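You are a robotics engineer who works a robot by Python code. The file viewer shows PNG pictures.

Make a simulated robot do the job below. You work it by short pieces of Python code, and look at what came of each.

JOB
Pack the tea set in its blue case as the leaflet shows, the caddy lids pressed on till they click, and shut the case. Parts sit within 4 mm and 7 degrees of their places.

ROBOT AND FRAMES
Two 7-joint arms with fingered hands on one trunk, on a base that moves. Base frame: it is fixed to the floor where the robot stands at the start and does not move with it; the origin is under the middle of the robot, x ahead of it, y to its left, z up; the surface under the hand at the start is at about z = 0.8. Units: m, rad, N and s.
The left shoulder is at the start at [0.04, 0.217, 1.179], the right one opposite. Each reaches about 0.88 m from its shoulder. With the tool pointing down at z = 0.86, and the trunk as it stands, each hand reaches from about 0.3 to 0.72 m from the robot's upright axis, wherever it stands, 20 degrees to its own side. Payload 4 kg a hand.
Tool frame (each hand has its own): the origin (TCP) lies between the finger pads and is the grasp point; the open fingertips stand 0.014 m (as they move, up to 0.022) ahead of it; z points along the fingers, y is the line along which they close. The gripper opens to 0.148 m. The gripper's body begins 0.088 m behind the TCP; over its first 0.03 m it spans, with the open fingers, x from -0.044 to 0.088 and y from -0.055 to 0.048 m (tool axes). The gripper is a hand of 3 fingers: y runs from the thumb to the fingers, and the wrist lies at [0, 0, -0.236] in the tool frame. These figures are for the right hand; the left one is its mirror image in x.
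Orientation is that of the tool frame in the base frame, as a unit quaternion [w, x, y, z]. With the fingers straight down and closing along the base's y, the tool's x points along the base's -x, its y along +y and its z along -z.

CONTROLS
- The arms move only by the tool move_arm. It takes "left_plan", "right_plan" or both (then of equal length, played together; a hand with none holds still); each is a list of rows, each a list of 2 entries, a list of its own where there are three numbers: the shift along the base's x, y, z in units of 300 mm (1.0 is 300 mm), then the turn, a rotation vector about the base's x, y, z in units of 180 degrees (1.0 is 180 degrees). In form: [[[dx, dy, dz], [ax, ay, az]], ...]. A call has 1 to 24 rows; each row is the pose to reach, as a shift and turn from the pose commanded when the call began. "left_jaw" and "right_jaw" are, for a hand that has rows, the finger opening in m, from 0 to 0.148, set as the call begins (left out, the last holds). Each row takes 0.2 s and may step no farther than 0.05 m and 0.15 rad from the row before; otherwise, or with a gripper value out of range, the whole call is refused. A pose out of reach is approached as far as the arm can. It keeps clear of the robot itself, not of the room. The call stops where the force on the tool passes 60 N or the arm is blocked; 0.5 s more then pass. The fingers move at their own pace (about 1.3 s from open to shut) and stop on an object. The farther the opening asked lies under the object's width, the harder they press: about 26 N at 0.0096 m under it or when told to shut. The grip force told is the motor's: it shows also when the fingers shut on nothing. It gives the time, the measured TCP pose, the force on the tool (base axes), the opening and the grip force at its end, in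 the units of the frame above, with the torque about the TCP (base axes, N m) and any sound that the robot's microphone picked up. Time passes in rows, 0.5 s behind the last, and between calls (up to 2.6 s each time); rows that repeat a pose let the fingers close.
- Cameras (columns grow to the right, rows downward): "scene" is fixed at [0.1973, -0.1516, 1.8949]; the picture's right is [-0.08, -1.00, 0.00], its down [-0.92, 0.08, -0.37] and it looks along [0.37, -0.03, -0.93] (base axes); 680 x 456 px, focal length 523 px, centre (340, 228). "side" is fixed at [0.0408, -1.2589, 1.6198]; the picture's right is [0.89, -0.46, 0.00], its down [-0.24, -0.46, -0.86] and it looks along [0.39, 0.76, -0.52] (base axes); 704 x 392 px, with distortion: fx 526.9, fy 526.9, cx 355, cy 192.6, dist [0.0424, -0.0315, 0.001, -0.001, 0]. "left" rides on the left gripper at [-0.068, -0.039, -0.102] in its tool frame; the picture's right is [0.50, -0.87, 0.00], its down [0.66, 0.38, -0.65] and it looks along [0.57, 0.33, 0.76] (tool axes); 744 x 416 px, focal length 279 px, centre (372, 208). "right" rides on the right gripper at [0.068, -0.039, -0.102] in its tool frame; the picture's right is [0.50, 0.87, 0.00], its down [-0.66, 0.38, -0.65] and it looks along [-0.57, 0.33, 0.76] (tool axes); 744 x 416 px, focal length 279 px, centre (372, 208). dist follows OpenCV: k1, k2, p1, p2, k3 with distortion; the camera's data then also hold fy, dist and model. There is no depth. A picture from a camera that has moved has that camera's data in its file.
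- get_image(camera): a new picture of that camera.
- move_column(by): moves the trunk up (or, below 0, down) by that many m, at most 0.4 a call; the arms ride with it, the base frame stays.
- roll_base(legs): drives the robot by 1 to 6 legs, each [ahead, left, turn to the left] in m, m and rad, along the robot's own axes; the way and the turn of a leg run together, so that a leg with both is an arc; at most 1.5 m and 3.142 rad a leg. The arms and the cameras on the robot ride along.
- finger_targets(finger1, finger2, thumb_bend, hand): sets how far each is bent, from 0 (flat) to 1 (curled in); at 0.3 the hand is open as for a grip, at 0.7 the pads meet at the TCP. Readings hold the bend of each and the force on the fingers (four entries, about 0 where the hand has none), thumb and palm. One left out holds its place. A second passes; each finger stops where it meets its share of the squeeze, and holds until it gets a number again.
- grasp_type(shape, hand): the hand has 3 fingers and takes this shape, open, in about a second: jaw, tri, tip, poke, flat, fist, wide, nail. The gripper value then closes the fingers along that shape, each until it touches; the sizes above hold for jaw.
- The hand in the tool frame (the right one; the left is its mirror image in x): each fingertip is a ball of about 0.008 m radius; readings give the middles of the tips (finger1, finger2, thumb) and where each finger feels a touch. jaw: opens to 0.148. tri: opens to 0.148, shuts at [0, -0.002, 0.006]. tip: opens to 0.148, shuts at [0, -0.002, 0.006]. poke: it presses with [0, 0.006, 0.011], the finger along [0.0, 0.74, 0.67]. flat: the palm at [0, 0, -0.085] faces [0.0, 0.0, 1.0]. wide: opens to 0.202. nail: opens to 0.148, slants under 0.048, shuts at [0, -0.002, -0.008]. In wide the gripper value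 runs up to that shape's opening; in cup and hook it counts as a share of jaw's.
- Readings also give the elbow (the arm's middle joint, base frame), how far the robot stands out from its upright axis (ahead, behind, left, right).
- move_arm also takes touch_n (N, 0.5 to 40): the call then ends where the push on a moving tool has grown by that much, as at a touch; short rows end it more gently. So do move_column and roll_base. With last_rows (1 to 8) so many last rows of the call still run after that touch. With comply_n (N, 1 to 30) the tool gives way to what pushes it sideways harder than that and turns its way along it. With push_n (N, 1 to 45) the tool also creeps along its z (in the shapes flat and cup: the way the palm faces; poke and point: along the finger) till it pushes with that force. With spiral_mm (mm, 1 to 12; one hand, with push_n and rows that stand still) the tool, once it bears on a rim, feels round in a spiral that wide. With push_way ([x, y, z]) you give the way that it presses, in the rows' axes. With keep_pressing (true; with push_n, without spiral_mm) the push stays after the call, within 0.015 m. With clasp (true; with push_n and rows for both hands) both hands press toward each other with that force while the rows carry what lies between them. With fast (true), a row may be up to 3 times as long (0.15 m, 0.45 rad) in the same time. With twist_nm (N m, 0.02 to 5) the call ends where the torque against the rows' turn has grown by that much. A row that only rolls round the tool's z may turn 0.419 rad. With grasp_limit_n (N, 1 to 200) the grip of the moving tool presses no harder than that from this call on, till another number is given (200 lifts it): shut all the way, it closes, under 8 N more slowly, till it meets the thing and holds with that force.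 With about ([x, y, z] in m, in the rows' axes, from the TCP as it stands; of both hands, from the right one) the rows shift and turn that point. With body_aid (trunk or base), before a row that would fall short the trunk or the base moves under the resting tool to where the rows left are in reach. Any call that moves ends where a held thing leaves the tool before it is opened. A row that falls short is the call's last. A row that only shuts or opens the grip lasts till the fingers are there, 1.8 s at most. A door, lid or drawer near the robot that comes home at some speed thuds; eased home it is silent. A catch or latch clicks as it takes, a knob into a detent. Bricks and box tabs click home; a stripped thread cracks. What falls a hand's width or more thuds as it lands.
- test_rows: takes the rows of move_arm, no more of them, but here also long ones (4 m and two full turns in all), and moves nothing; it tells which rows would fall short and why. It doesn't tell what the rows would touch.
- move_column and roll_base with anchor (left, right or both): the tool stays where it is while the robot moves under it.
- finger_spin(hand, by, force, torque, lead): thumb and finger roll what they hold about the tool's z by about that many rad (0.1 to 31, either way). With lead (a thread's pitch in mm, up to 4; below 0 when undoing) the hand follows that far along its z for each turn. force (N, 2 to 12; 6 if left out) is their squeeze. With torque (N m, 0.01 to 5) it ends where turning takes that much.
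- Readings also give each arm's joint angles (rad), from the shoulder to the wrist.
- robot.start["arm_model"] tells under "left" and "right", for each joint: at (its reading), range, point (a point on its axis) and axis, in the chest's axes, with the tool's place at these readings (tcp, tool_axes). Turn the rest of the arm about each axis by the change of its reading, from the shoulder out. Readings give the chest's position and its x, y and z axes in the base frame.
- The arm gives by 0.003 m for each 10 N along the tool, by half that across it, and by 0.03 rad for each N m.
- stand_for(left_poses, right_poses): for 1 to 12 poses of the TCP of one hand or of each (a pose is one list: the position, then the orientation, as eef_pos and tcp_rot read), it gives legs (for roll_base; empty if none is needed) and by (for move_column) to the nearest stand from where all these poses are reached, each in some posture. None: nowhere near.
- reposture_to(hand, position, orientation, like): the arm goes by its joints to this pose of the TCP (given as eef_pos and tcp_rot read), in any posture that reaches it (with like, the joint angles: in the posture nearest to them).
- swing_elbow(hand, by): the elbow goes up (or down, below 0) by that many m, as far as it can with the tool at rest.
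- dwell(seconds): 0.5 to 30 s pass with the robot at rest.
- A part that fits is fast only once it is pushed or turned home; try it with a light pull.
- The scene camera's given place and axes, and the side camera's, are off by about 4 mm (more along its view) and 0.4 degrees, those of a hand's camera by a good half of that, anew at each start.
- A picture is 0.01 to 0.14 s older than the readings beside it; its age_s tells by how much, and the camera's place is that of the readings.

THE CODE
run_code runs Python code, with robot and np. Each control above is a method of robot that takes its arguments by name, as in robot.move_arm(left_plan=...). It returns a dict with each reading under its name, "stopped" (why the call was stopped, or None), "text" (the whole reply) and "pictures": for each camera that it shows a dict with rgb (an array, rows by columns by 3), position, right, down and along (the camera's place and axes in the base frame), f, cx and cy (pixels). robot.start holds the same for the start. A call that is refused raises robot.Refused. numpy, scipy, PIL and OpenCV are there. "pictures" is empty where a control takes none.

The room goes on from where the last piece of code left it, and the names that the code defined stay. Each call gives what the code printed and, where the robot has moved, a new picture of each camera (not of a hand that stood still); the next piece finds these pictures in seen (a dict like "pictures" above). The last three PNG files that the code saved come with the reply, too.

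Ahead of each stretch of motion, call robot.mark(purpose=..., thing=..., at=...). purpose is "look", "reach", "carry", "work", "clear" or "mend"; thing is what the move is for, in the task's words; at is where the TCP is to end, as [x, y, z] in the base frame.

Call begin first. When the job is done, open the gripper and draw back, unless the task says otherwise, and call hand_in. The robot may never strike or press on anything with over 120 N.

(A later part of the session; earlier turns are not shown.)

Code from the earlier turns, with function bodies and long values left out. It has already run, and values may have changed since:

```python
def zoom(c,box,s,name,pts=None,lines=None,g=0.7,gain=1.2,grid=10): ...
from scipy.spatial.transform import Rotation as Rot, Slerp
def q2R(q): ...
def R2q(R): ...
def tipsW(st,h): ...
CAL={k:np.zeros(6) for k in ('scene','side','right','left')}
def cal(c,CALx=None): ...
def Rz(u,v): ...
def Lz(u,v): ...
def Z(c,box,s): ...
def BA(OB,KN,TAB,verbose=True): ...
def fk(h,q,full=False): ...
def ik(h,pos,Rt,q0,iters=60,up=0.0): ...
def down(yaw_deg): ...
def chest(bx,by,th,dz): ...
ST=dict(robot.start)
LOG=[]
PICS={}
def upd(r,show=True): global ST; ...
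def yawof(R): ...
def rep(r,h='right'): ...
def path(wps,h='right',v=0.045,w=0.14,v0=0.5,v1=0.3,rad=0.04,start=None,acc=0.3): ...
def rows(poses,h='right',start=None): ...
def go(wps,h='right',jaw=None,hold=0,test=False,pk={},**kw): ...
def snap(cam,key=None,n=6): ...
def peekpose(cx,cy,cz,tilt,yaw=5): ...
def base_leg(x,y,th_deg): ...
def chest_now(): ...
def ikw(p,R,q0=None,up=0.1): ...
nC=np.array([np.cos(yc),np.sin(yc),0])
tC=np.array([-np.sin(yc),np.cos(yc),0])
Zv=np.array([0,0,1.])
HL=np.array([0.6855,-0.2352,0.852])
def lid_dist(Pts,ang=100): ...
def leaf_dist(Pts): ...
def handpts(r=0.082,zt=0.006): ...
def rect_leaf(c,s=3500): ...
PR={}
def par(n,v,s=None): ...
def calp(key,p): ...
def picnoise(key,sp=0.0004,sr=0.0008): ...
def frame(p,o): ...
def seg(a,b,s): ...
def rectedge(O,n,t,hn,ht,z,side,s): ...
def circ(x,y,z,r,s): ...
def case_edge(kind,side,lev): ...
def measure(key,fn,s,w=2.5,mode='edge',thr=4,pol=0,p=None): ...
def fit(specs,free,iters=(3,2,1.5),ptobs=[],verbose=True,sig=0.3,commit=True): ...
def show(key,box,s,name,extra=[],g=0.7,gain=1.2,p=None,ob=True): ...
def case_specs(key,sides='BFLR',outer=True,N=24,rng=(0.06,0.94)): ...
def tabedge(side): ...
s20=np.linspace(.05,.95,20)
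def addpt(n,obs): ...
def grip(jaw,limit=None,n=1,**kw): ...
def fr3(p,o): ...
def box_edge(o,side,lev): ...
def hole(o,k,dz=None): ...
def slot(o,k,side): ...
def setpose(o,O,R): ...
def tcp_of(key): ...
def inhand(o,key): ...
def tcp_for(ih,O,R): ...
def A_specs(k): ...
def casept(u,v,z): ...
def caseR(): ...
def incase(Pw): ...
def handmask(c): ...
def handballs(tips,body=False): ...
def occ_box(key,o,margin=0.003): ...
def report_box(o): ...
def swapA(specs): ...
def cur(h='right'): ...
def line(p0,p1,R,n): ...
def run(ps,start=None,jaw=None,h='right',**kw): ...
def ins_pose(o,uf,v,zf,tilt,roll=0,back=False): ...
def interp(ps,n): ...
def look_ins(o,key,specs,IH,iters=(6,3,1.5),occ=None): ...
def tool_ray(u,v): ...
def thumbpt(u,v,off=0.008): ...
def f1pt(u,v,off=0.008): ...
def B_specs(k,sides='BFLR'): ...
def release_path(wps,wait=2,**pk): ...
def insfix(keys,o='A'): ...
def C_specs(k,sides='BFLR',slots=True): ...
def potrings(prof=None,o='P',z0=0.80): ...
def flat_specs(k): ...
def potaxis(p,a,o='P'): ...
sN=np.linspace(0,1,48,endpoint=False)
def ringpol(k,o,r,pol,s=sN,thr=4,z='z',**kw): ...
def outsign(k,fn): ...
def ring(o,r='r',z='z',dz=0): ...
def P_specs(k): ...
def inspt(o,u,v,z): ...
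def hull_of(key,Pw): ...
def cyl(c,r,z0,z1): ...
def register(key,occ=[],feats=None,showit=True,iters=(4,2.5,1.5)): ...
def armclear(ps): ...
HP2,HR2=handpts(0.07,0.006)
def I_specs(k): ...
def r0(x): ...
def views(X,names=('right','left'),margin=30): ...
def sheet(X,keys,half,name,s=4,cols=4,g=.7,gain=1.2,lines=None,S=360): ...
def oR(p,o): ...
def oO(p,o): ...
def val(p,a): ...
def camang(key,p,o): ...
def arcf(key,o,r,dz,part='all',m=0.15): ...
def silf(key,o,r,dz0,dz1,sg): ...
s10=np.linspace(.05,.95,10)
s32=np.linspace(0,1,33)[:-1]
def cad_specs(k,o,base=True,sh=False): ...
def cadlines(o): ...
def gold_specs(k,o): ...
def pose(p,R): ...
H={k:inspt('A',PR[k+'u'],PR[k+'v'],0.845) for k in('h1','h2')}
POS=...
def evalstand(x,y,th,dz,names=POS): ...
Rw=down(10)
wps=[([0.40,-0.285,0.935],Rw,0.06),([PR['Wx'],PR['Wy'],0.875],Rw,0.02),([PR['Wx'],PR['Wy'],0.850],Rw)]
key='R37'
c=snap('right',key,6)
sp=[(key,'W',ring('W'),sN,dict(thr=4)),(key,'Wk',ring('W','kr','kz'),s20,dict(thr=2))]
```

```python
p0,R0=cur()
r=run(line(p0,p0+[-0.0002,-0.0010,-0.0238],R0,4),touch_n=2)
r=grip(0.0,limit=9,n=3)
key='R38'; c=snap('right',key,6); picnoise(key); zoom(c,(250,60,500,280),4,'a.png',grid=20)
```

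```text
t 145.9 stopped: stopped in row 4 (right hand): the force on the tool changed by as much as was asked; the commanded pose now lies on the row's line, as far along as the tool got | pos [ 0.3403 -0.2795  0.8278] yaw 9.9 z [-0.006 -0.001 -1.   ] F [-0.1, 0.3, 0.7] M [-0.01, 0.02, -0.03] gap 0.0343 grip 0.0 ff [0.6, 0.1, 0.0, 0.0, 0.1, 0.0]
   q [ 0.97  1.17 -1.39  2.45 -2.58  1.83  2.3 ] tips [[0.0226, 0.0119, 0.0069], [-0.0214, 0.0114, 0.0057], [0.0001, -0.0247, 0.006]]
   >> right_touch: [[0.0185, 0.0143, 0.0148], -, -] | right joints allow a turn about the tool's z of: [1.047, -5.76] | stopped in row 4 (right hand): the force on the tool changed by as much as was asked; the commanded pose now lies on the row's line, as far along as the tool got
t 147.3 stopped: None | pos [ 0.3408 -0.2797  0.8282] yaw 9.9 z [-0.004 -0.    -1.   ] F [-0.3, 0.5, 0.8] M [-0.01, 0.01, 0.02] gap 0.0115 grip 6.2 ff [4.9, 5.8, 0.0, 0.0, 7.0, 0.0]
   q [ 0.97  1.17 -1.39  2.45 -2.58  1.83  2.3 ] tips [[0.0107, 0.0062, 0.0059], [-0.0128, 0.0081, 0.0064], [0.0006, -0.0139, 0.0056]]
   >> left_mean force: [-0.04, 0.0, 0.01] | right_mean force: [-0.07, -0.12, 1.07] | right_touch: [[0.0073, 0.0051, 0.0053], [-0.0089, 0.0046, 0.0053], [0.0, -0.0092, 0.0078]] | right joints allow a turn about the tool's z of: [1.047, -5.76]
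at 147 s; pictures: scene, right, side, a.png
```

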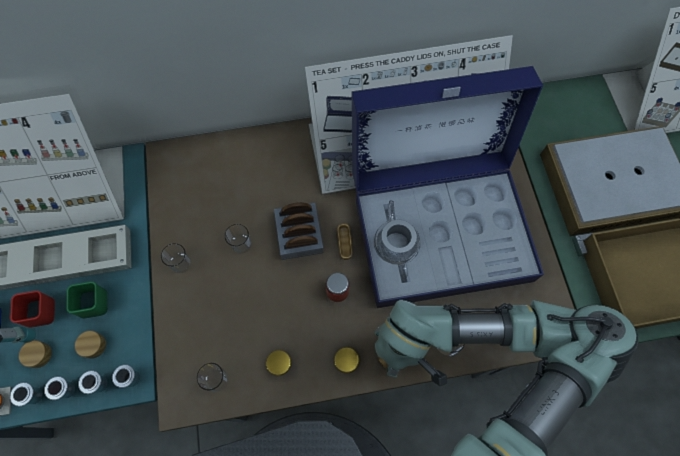

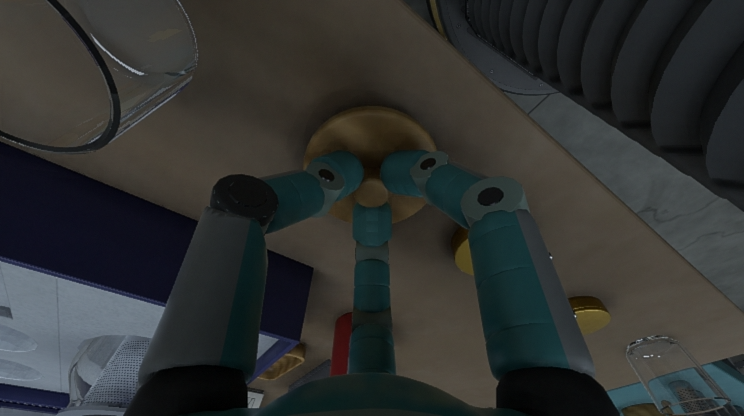

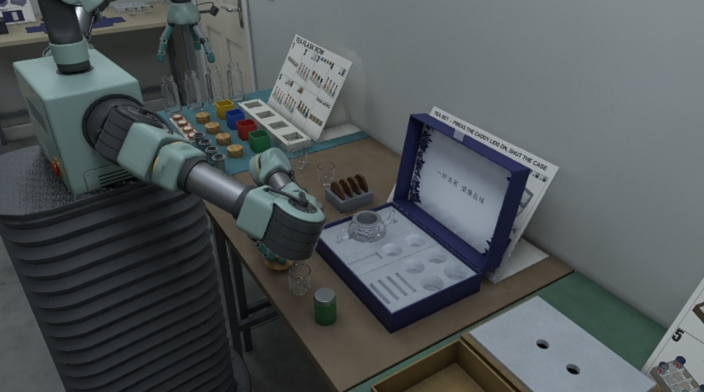

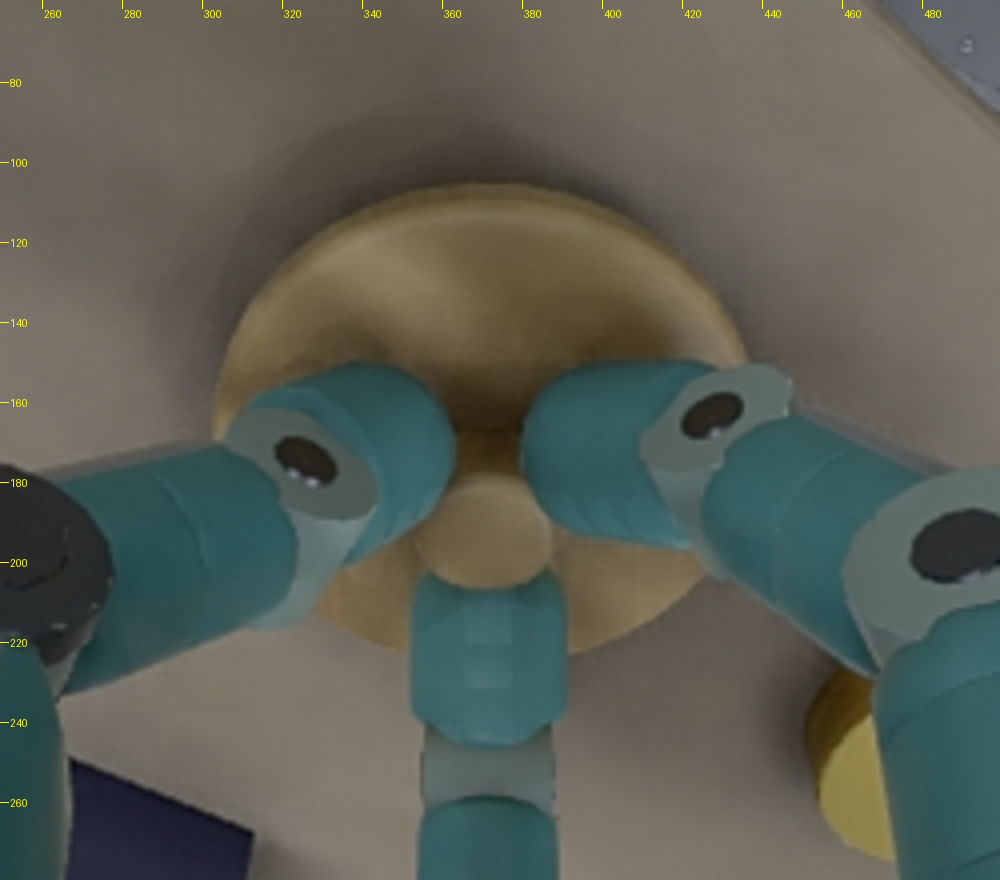

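```python
p0,R0=cur(); tgt=np.array([PR['infx'],PR['infy'],0.0])
robot.mark(purpose='carry',thing='wooden teapot lid',at=[float(tgt[0]),float(tgt[1]),0.906])
wps=[(p0+[0.012,0,0.115],Rw,0.07),(tgt+[-0.005,0,0.96],Rw,0.03),(tgt+[0,0,0.930],Rw)]
r=go(wps,pk=dict(v=0.04,v0=0.2))
key='R39'; c=snap('right',key,6); picnoise(key); zoom(c,(0,0,744,416),2,'b.png',grid=20); snap('side','D39',6); snap('scene','S39',6);
```

```text
t 150.2 stopped: None | pos [ 0.5668 -0.3099  0.9293] yaw 10.4 z [ 0.    -0.002 -1.   ] F [0.1, 0.4, 0.5] M [0.0, -0.04, 0.01] gap 0.0127 grip 9.0 ff [7.3, 8.8, 0.0, 0.0, 9.7, 0.0]
   q [ 1.37  0.98 -1.33  1.65 -2.35  2.02  1.57] tips [[0.0101, 0.006, 0.0048], [-0.0132, 0.0073, 0.0064], [-0.0003, -0.0133, 0.0062]]
   >> right_touch: [[0.0057, 0.0033, 0.0053], [-0.0091, 0.0035, 0.0055], [-0.0003, -0.0092, 0.0056]] | right joints allow a turn about the tool's z of: [1.745, -4.712]
at 150 s; pictures: scene, right, side, b.png
```

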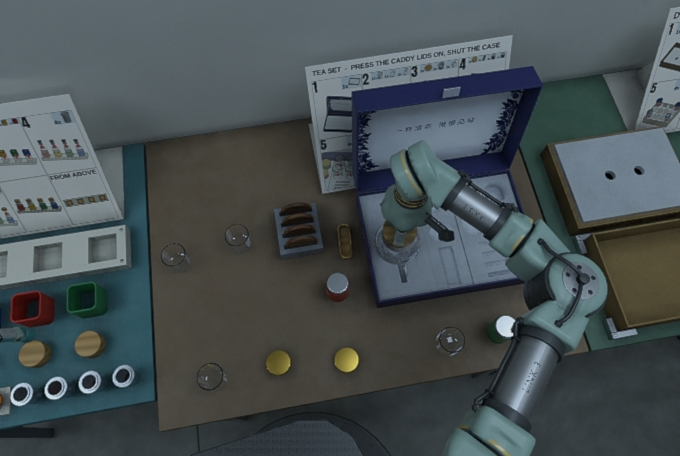

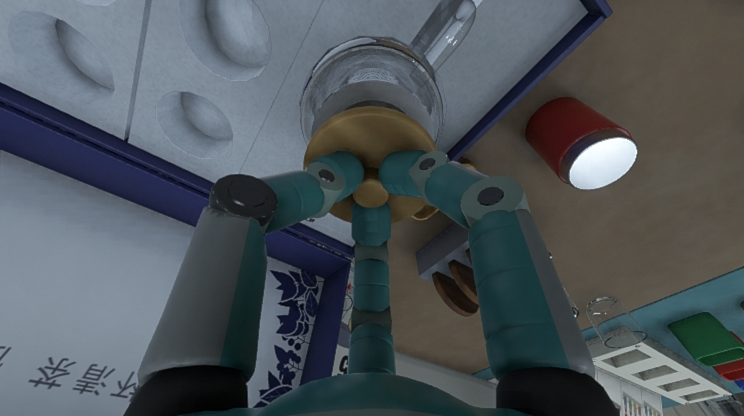

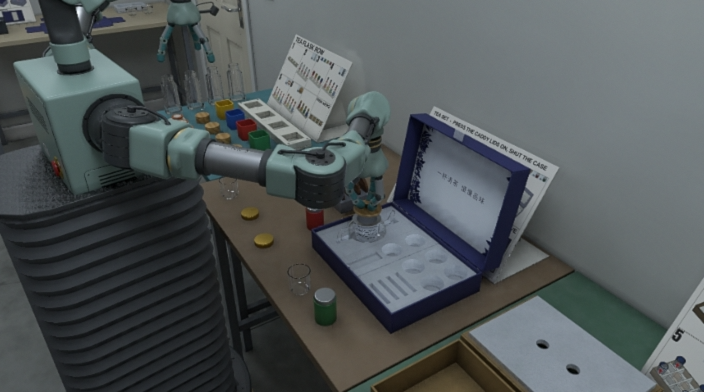

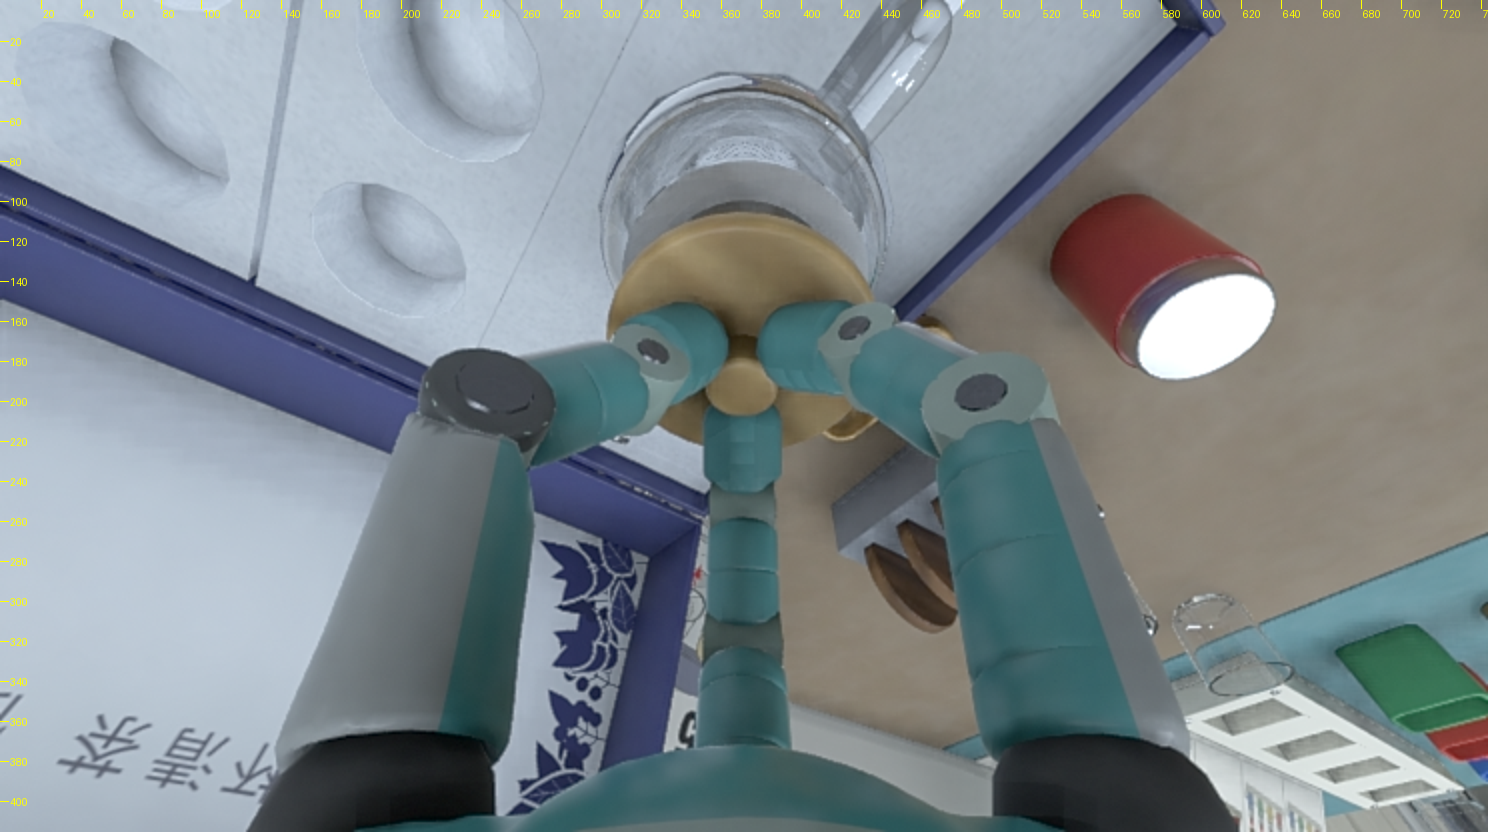

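```python
for n,v in dict(Wrx=0,Wry=0,Wa=0).items(): par(n,v,0.03)
par('Wro',.035); par('Wt',.006); par('Wkh',-.0134); par('Wkr',.0078)
def W_specs(k): return [(k,'near',arcf(k,'W','Wro','Wt','near',.1),s32,dict(thr=4)),(k,'far',arcf(k,'W','Wro',0.001,'far',.1),s32,dict(thr=4)),(k,'knob',arcf(k,'W','Wkr','Wkh','far',.1),s20,dict(thr=3))]
PR['Wz']=.813
for k in('R37','R38','R39'): PICS[k]['mask']=handmask(PICS[k])
fit(W_specs('R37')+W_specs('R38'),['Wx','Wy','Wro','Wt'],iters=(3,2,1.5),verbose=2)
IH=inhand('W','R38'); print(IH[0])
key='R39'; pt,Rt=tcp_of(key); setpose('W',pt+Rt.apply(IH[0]),Rot.identity())
register(key,[cyl(oO(PR,'W'),.037,PR['Wz']-.007,PR['Wz'])],showit=False)
fit(W_specs(key),['Wx','Wy'],iters=(3,2,1.5),verbose=2); ob1=fit.ob
sp=[(key,'r',arcf(key,'inf','infr',0.0005,'near',.2),s20,dict(thr=3)),(key,'ri',arcf(key,'inf','infri',0,'near',.9),s10,dict(thr=3))]
fit(sp,['infx','infy'],iters=(3,2,1.5),verbose=2,commit=False); fit.ob=fit.ob+ob1
show(key,(280,50,470,240),5,'a.png'); print(oO(PR,'W'),oO(PR,'inf'),pt)
zoom(PICS['D39'],(335,180,405,250),10,'b.png')
```

```text
Wx=0.3418(0.1), Wy=-0.2788(0.1), Wro=0.0347(0.1), Wt=0.0078(0.8)
R37 near n27 -0.16/0.13; R37 far n12 0.15/0.18; R37 knob n4 -0.27/0.11; R38 near n27 0.57/0.38; R38 far n6 -0.05/0.06
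[-0.0012  0.0001  0.0143]
R39c_0=0.0016(0.2), R39c_1=-0.0006(0.2), R39c_2=-0.0007(0.2), R39c_3=0.0015(0.8), R39c_4=0.0008(0.9), R39c_5=-0.0007(0.5)
R39c h1 n29 0.11/0.58; R39c h2 n21 0.41/0.40; R39c q2 n22 -0.14/0.51; R39c h3 n17 0.32/0.29; R39c AB n23 0.06/0.05; R39c BB n15 0.16/0.05; R39c CB n14 -0.09/0.04; R39c BL n13 -0.11/0.02; R39c coL n8 0.90/0.25
Wx=0.5689(0.1), Wy=-0.3080(0.1)
R39 near n32 0.14/0.32; R39 far n8 0.35/0.26
infx=0.5666(0.1), infy=-0.3099(0.1)
R39 r n19 0.53/0.31; R39 ri n10 -0.04/0.07
[ 0.5689 -0.308   0.9136] [ 0.5662 -0.31    0.8824] [ 0.5694 -0.3088  0.9279]
at 150 s; pictures: a.png, b.png
```

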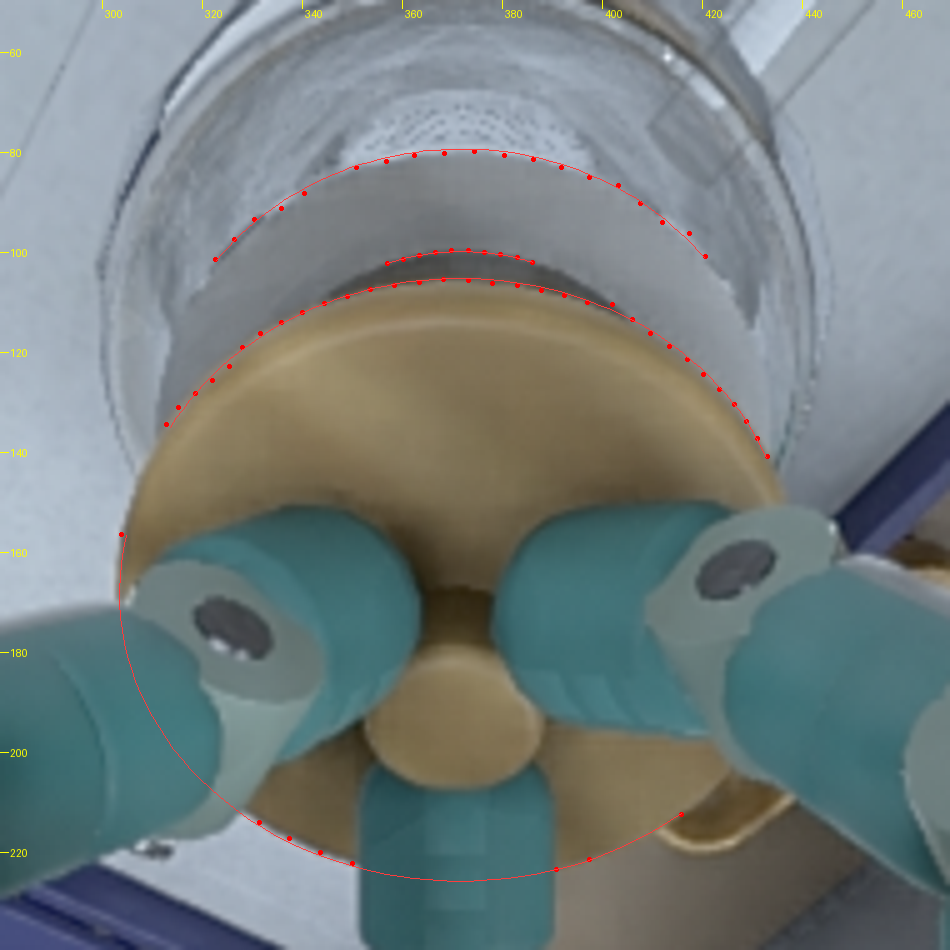

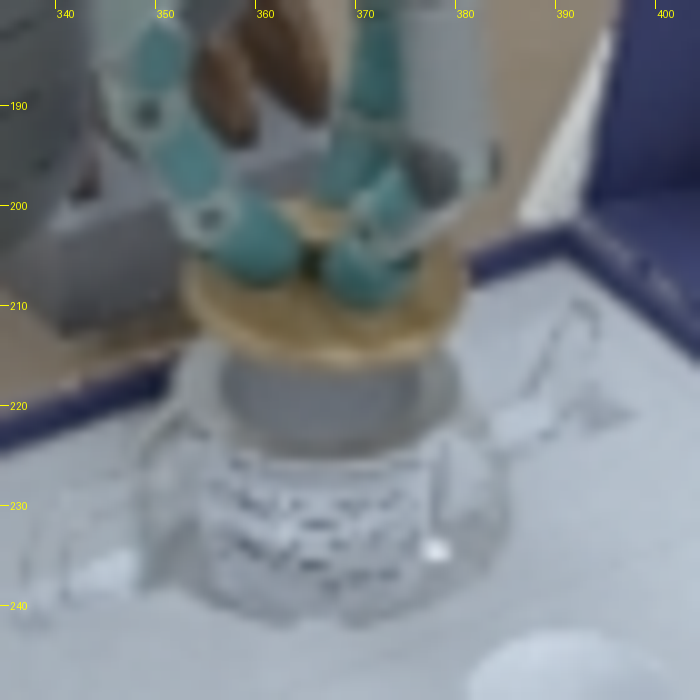

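```python
k='D39'; PICS[k]['mask']=np.zeros((392,704),bool); PICS['D36']['mask']=np.zeros((392,704),bool)
sp=[('D36','ri',ring('inf','ri'),s32,dict(thr=3,pol=1)),('R36','ri',ring('inf','ri'),sN,dict(thr=3,pol=1)),('R39','ri',arcf('R39','inf','infri',0,'near',.9),s10,dict(thr=3))]
fit(sp,['infx','infy','infz'],iters=(2,1.5,1),verbose=2,commit=False)
sp=[(k,'near',arcf(k,'W','Wro','Wt','near',.05),s20,dict(thr=2.5))]
fit(sp+W_specs('R39'),['Wx','Wy','Wz'],iters=(2,1.5,1),verbose=2,commit=False); show(k,(335,180,405,250),10,'b.png',extra=[ring('inf','ri')(PR,np.linspace(0,1,40))])
print(CAL)
print([np.round(robot.get_image(camera='right')['pictures']['right']['position'],4) for i in range(3)], PICS['R39']['position'])
```

```text
infx=0.5666(0.2), infy=-0.3098(0.1), infz=0.8820(0.4)
D36 ri n32 0.19/0.11; R36 ri n48 -0.05/0.09; R39 ri n10 0.07/0.04
Wx=0.5691(0.1), Wy=-0.3076(0.1), Wz=0.9130(0.2)
D39 near n17 0.63/0.16; R39 near n28 0.01/0.33; R39 far n10 0.12/0.11
{'scene': array([ 0.0026,  0.0012,  0.0006, -0.0069,  0.004 ,  0.006 ]), 'side': array([ 0.0031,  0.0021, -0.0021, -0.0031,  0.0017,  0.0008]), 'right': array([ 0.0001, -0.0003, -0.0022,  0.003 ,  0.0014,  0.    ]), 'left': array([-0.0016,  0.0006, -0.0041, -0.0019, -0.0011,  0.0016])}
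[array([ 0.5098, -0.3603,  1.0307]), array([ 0.5098, -0.3603,  1.0307]), array([ 0.5098, -0.3603,  1.0307])] [ 0.5098 -0.3603  1.0307]
at 150 s; pictures: b.png
```

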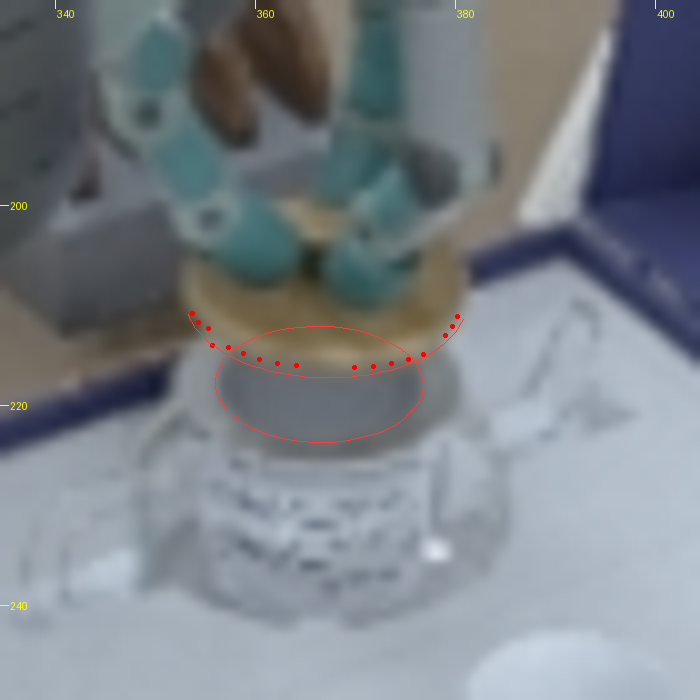

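```python
p0,R0=cur()
K=[(p0,R0),(p0+[-0.0021,-0.0015,-0.012],R0),(p0+[-0.0021,-0.0015,-0.028],R0)]
r=run(interp(K,[2,5]),touch_n=2.5)
print(cur()[0]-p0)
key='R40'; c=snap('right',key,6); picnoise(key); zoom(c,(270,60,480,260),4,'a.png',grid=20); snap('side','D40',6); zoom(PICS['D40'],(335,180,405,250),10,'b.png')
```

```text
t 152.7 stopped: stopped in row 7 (right hand): the force on the tool changed by as much as was asked; the commanded pose now lies on the row's line, as far along as the tool got | pos [ 0.5642 -0.3107  0.9042] yaw 10.2 z [ 0.004 -0.004 -1.   ] F [0.0, 0.6, 1.5] M [-0.03, -0.04, 0.05] gap 0.013 grip 9.0 ff [6.6, 8.9, 0.0, 0.0, 11.7, 0.1]
   q [ 1.31  0.98 -1.32  1.65 -2.36  1.96  1.6 ] tips [[0.0101, 0.006, 0.0048], [-0.0119, 0.0064, 0.0051], [-0.0003, -0.0133, 0.0062]]
   >> right_touch: [[0.0061, 0.0041, 0.0046], [-0.0094, 0.0043, 0.0058], [-0.0005, -0.01, 0.0071]] | right joints allow a turn about the tool's z of: [1.745, -4.712] | stopped in row 7 (right hand): the force on the tool changed by as much as was asked; the commanded pose now lies on the row's line, as far along as the tool got
[-0.0026 -0.0008 -0.0251]
at 153 s; pictures: scene, right, side, a.png, b.png
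```

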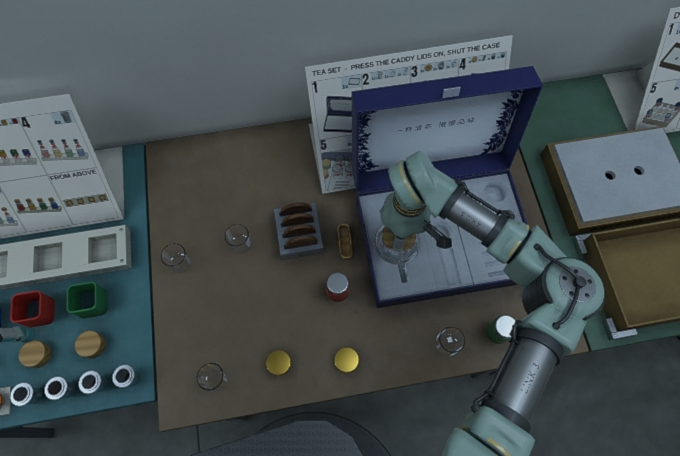

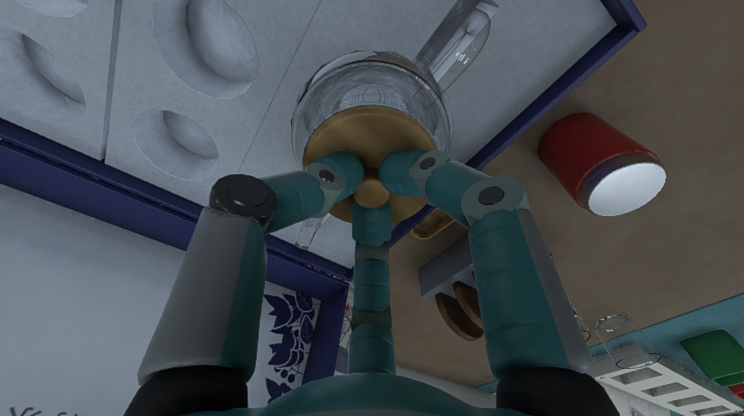

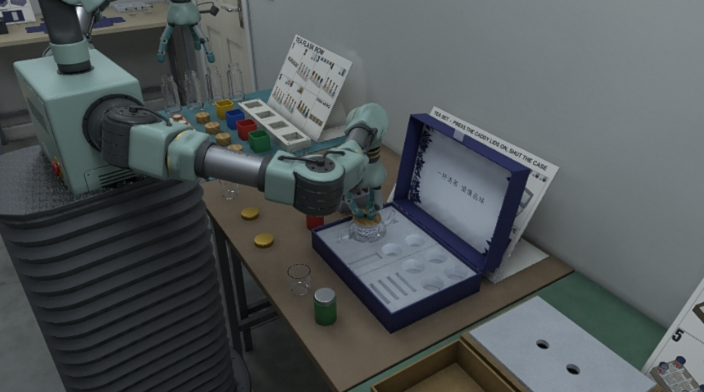

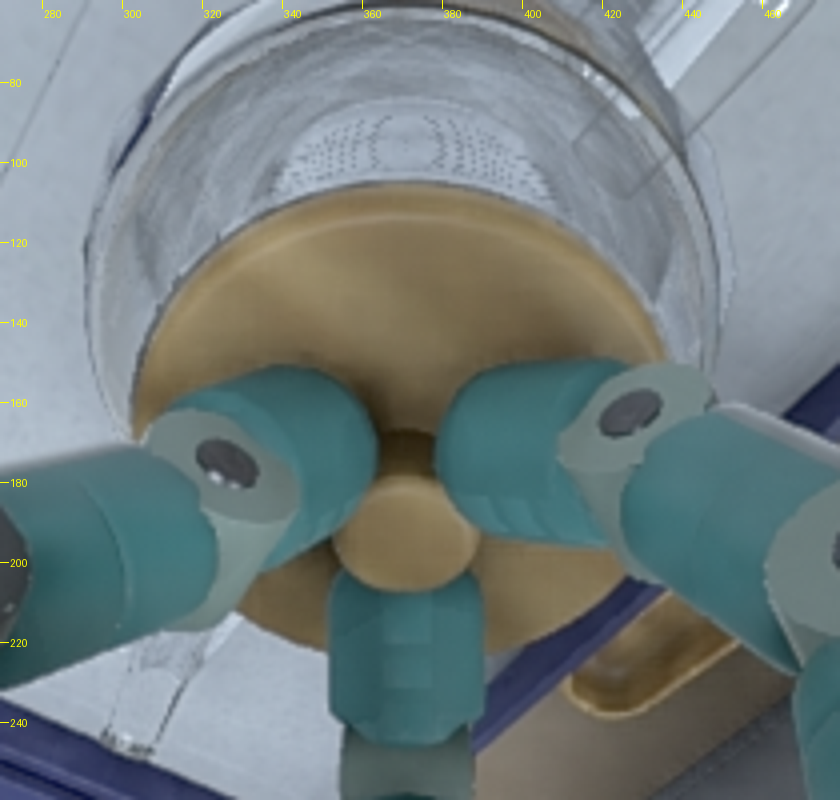

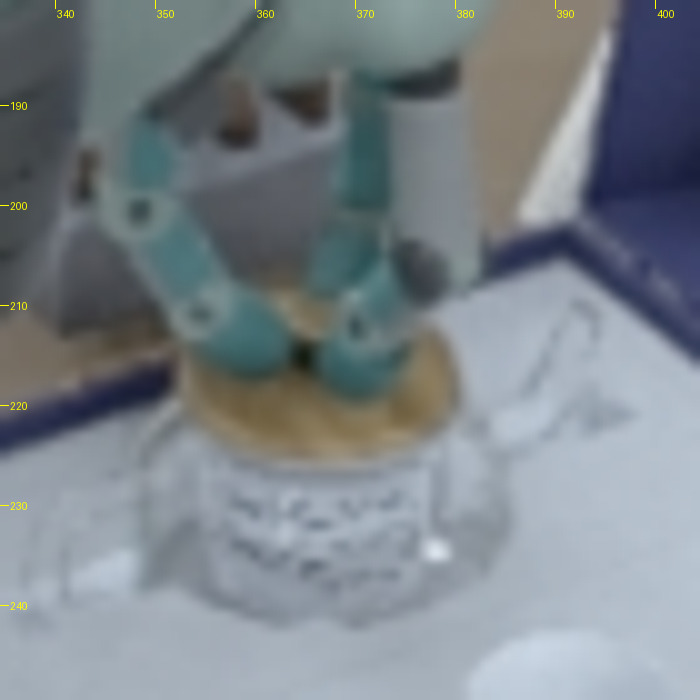

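```python
Rc4=down(4.6)
print(armclear([(np.r_[H['h1'][:2],z],Rc4) for z in(0.95,0.91,0.87)]))
p0,R0=cur(); G=oO(PR,'gn')
wps=[(p0+[0,0,0.045],R0,0.03),([G[0]+.03,G[1]+.03,0.95],Rc4,0.05),([G[0],G[1],0.915],Rc4,0.02),([G[0],G[1],0.893],Rc4)]
ps=release_path(wps,wait=1,v0=0.3)
print(len(ps)); print(robot.test_rows(right_plan=rows(ps))['text'])
```

```text
[-0.01    0.0419]
11
every row is in reach
right fingertips at the last pose, as now bent (base frame): [[0.353, -0.494, 0.888], [0.377, -0.491, 0.888], [0.366, -0.512, 0.887]]
at 153 s; pictures: scene, side
```

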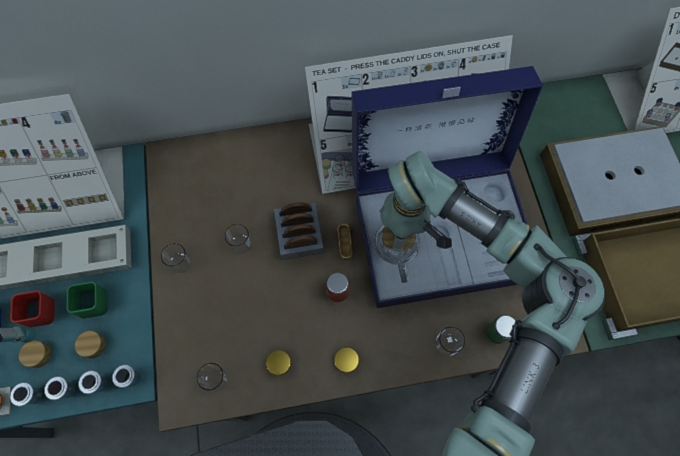

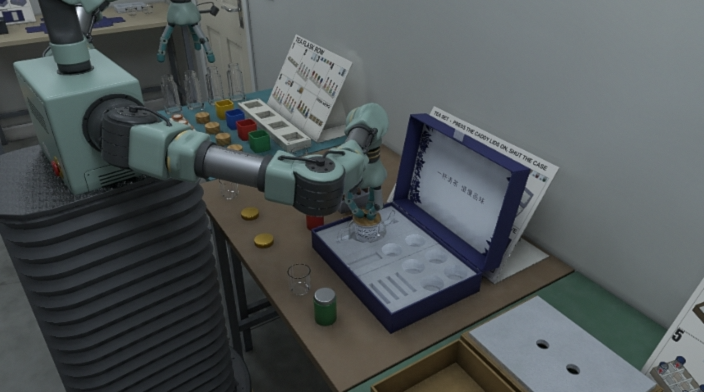

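```python
print(np.c_[HP2,HR2].round(3)); print(HL,nC,tC,incase(HL))
```

```text
[[ 0.029  0.016 -0.085  0.01 ]
 [ 0.032  0.019 -0.075  0.01 ]
 [ 0.036  0.021 -0.065  0.01 ]
 [ 0.039  0.023 -0.055  0.01 ]
 [ 0.043  0.025 -0.045  0.01 ]
 [ 0.046  0.027 -0.034  0.01 ]
 [ 0.05   0.029 -0.024  0.01 ]
 [ 0.054  0.031 -0.014  0.01 ]
 [ 0.057  0.033 -0.004  0.01 ]
 [ 0.061  0.035  0.006  0.01 ]
 [-0.029  0.016 -0.085  0.01 ]
 [-0.032  0.019 -0.075  0.01 ]
 [-0.036  0.021 -0.065  0.01 ]
 [-0.039  0.023 -0.055  0.01 ]
 [-0.043  0.025 -0.045  0.01 ]
 [-0.046  0.027 -0.034  0.01 ]
 [-0.05   0.029 -0.024  0.01 ]
 [-0.054  0.031 -0.014  0.01 ]
 [-0.057  0.033 -0.004  0.01 ]
 [-0.061  0.035  0.006  0.01 ]
 [-0.    -0.033 -0.085  0.01 ]
 [-0.    -0.037 -0.075  0.01 ]
 [-0.    -0.041 -0.065  0.01 ]
 [-0.    -0.045 -0.055  0.01 ]
 [-0.    -0.049 -0.045  0.01 ]
 [-0.    -0.054 -0.034  0.01 ]
 [-0.    -0.058 -0.024  0.01 ]
 [-0.    -0.062 -0.014  0.01 ]
 [-0.    -0.066 -0.004  0.01 ]
 [-0.    -0.07   0.006  0.01 ]
 [ 0.047  0.    -0.09   0.003]
 [ 0.05   0.    -0.11   0.003]
 [ 0.04   0.    -0.14   0.003]
 [ 0.04   0.    -0.18   0.003]
 [ 0.07   0.    -0.236  0.003]
 [ 0.06   0.    -0.27   0.003]
 [ 0.043  0.019 -0.09   0.003]
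 [ 0.046  0.02  -0.11   0.003]
 [ 0.037  0.016 -0.14   0.003]
 [ 0.037  0.016 -0.18   0.003]
 [ 0.064  0.028 -0.236  0.003]
 [ 0.055  0.024 -0.27   0.003]
 [ 0.031  0.035 -0.09   0.003]
 [ 0.033  0.037 -0.11   0.003]
 [ 0.027  0.03  -0.14   0.003]
 [ 0.027  0.03  -0.18   0.003]
 [ 0.047  0.052 -0.236  0.003]
 [ 0.04   0.045 -0.27   0.003]
 [ 0.015  0.045 -0.09   0.003]
 [ 0.015  0.048 -0.11   0.003]
 [ 0.012  0.038 -0.14   0.003]
 [ 0.012  0.038 -0.18   0.003]
 [ 0.022  0.067 -0.236  0.003]
 [ 0.019  0.057 -0.27   0.003]
 [-0.005  0.047 -0.09   0.003]
 [-0.005  0.05  -0.11   0.003]
 [-0.004  0.04  -0.14   0.003]
 [-0.004  0.04  -0.18   0.003]
 [-0.007  0.07  -0.236  0.003]
 [-0.006  0.06  -0.27   0.003]
 [-0.023  0.041 -0.09   0.003]
 [-0.025  0.043 -0.11   0.003]
 [-0.02   0.035 -0.14   0.003]
 [-0.02   0.035 -0.18   0.003]
 [-0.035  0.061 -0.236  0.003]
 [-0.03   0.052 -0.27   0.003]
 [-0.038  0.028 -0.09   0.003]
 [-0.04   0.029 -0.11   0.003]
 [-0.032  0.024 -0.14   0.003]
 [-0.032  0.024 -0.18   0.003]
 [-0.057  0.041 -0.236  0.003]
 [-0.049  0.035 -0.27   0.003]
 [-0.046  0.01  -0.09   0.003]
 [-0.049  0.01  -0.11   0.003]
 [-0.039  0.008 -0.14   0.003]
 [-0.039  0.008 -0.18   0.003]
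 [-0.068  0.015 -0.236  0.003]
 [-0.059  0.012 -0.27   0.003]
 [-0.046 -0.01  -0.09   0.003]
 [-0.049 -0.01  -0.11   0.003]
 [-0.039 -0.008 -0.14   0.003]
 [-0.039 -0.008 -0.18   0.003]
 [-0.068 -0.015 -0.236  0.003]
 [-0.059 -0.012 -0.27   0.003]
 [-0.038 -0.028 -0.09   0.003]
 [-0.04  -0.029 -0.11   0.003]
 [-0.032 -0.024 -0.14   0.003]
 [-0.032 -0.024 -0.18   0.003]
 [-0.057 -0.041 -0.236  0.003]
 [-0.049 -0.035 -0.27   0.003]
 [-0.024 -0.041 -0.09   0.003]
 [-0.025 -0.043 -0.11   0.003]
 [-0.02  -0.035 -0.14   0.003]
 [-0.02  -0.035 -0.18   0.003]
 [-0.035 -0.061 -0.236  0.003]
 [-0.03  -0.052 -0.27   0.003]
 [-0.005 -0.047 -0.09   0.003]
 [-0.005 -0.05  -0.11   0.003]
 [-0.004 -0.04  -0.14   0.003]
 [-0.004 -0.04  -0.18   0.003]
 [-0.007 -0.07  -0.236  0.003]
 [-0.006 -0.06  -0.27   0.003]
 [ 0.015 -0.045 -0.09   0.003]
 [ 0.015 -0.048 -0.11   0.003]
 [ 0.012 -0.038 -0.14   0.003]
 [ 0.012 -0.038 -0.18   0.003]
 [ 0.022 -0.067 -0.236  0.003]
 [ 0.019 -0.057 -0.27   0.003]
 [ 0.031 -0.035 -0.09   0.003]
 [ 0.033 -0.037 -0.11   0.003]
 [ 0.027 -0.03  -0.14   0.003]
 [ 0.027 -0.03  -0.18   0.003]
 [ 0.047 -0.052 -0.236  0.003]
 [ 0.04  -0.045 -0.27   0.003]
 [ 0.043 -0.019 -0.09   0.003]
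 [ 0.046 -0.02  -0.11   0.003]
 [ 0.037 -0.016 -0.14   0.003]
 [ 0.037 -0.016 -0.18   0.003]
 [ 0.064 -0.028 -0.236  0.003]
 [ 0.055 -0.024 -0.27   0.003]
 [ 0.047 -0.    -0.09   0.003]
 [ 0.05  -0.    -0.11   0.003]
 [ 0.04  -0.    -0.14   0.003]
 [ 0.04  -0.    -0.18   0.003]
 [ 0.07  -0.    -0.236  0.003]
 [ 0.06  -0.    -0.27   0.003]
 [ 0.074 -0.043 -0.11   0.02 ]]
[ 0.6855 -0.2352  0.852 ] [0.9971 0.0767 0.    ] [-0.0767  0.9971  0.    ] [0.1242 0.1736 0.852 ]
at 153 s; pictures: none, as the robot has not moved
```

```python
def boxd(Q,lo,hi): return np.linalg.norm(Q-np.clip(Q,lo,hi),axis=1)
def lidQ(Pts,ang=100):
    a=np.radians(ang); e1=-nC*np.cos(a)+Zv*np.sin(a); e2=nC*np.sin(a)+Zv*np.cos(a)
    return np.stack([(Pts-HL)@e1,(Pts-HL)@e2,-(Pts-HL)@tC],1)
def lid_shell(Pts,ang=100):
    Q=lidQ(Pts,ang); L,D,W=.249,.054,.348; t=.005
    return np.min([boxd(Q,[0,0,0],[t,D,W]),boxd(Q,[L-t,0,0],[L,D,W]),boxd(Q,[0,0,0],[L,D,t]),boxd(Q,[0,0,W-t],[L,D,W]),boxd(Q,[0,D-t,0],[L,D,W]),boxd(Q,[L,-.005,W/2-.018],[L+.02,.025,W/2+.018])],0)
def tipsfor(gap): r=gap/2+.008; return np.array([[r*.866,r*.5,.006],[-r*.866,r*.5,.006],[0,-r,.006]])
def handpts(gap,tips=None):
    B=handballs(tipsfor(gap) if tips is None else tips); P_=np.array([b[0] for b in B]); r_=np.array([b[1] for b in B])
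    body=HP2[30:].copy(); br=HR2[30:].copy(); m=body[:,2]<-0.2; body[m,:2]*=0.85
    return np.vstack([P_,body]),np.r_[r_,br]
def clear2(p,R,gap,fn=lid_shell,tips=None):
    P_,r_=handpts(gap,tips); d=fn(np.array(p)+R.apply(P_))-r_; i=d.argmin(); return round(float(d[i]),4),P_[i].round(3)
for z in(0.95,0.91,0.87): print(z,clear2(np.r_[H['h1'][:2],z],Rc4,0.066))
for z in(0.95,0.91,0.87): print(z,clear2(np.r_[H['q1'][:2],z],Rc4,0.066))
zoom(PICS['S36'],(425,70,475,110),16,'a.png'); zoom(PICS['D36'],(435,115,485,155),16,'b.png')
```

```text
0.95 (0.0422, array([-0.039, -0.008, -0.14 ]))
0.91 (0.0374, array([-0.058, -0.012, -0.236]))
0.87 (0.0034, array([-0.036,  0.02 ,  0.006]))
0.95 (0.034, array([-0.038, -0.028, -0.09 ]))
0.91 (0.0273, array([-0.038, -0.028, -0.09 ]))
0.87 (0.0004, array([-0.036,  0.02 ,  0.006]))
at 153 s; pictures: a.png, b.png
```

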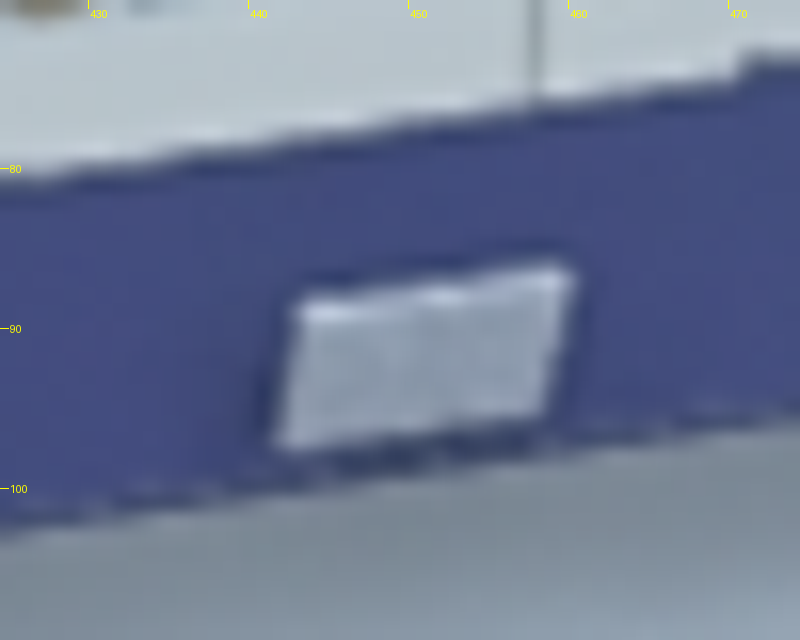

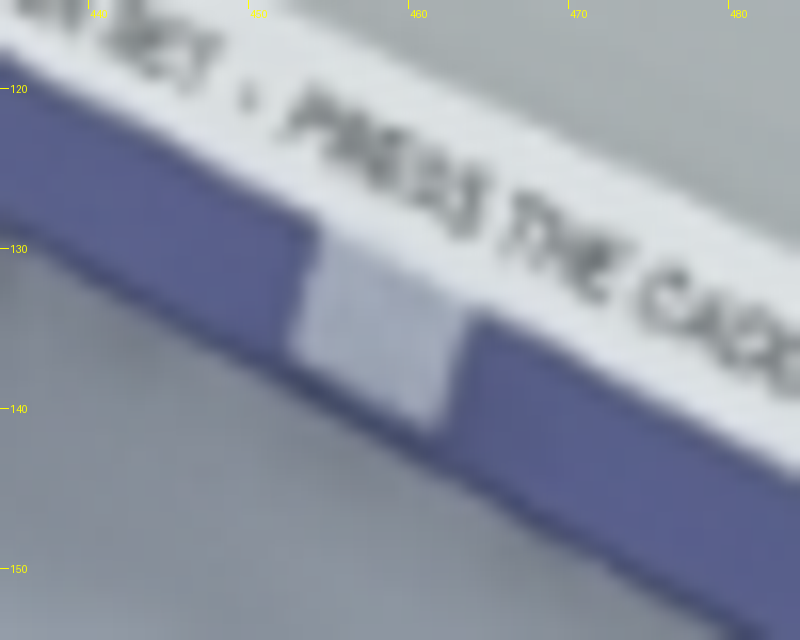

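```python
robot.mark(purpose='reach',thing='green caddy',at=[float(G[0]),float(G[1]),0.859])
r=run(ps,jaw=0.070)
key='R41'; c=snap('right',key,6); picnoise(key); PICS[key]['mask']=handmask(c)
fit(cad_specs(key,'gn'),['gnx','gny'],iters=(5,3,2),verbose=2,commit=False); show(key,(250,40,500,260),4,'a.png'); print(tcp_of(key)[0],G)
snap('scene','S41',6); snap('side','D41',6); zoom(PICS['S41'],(360,170,560,320),6,'b.png',grid=20)
```

```text
t 156.5 stopped: None | pos [ 0.3643 -0.499   0.8911] yaw 4.5 z [-0.004  0.006 -1.   ] F [-1.1, -0.1, 0.0] M [-0.01, -0.01, 0.0] gap 0.07 grip 0.1 ff [0.0, 0.0, 0.0, 0.0, 0.1, 0.0]
   q [ 1.13  1.74 -1.41  2.13 -2.1   1.54  1.64] tips [[0.0368, 0.0212, 0.0061], [-0.0369, 0.0213, 0.0061], [0.0003, -0.0436, 0.0063]]
   >> right joints allow a turn about the tool's z of: [1.396, -4.712]
gnx=0.3649(0.1), gny=-0.4983(0.1)
R41 gntop n28 0.20/0.26; R41 gnsil1 n3 -0.23/0.88; R41 gnsil-1 n9 -0.08/0.06; R41 gnbase n20 -0.64/0.21
[ 0.3651 -0.4975  0.8893] [ 0.3649 -0.4989  0.8671]
at 156 s; pictures: scene, right, side, a.png, b.png
```

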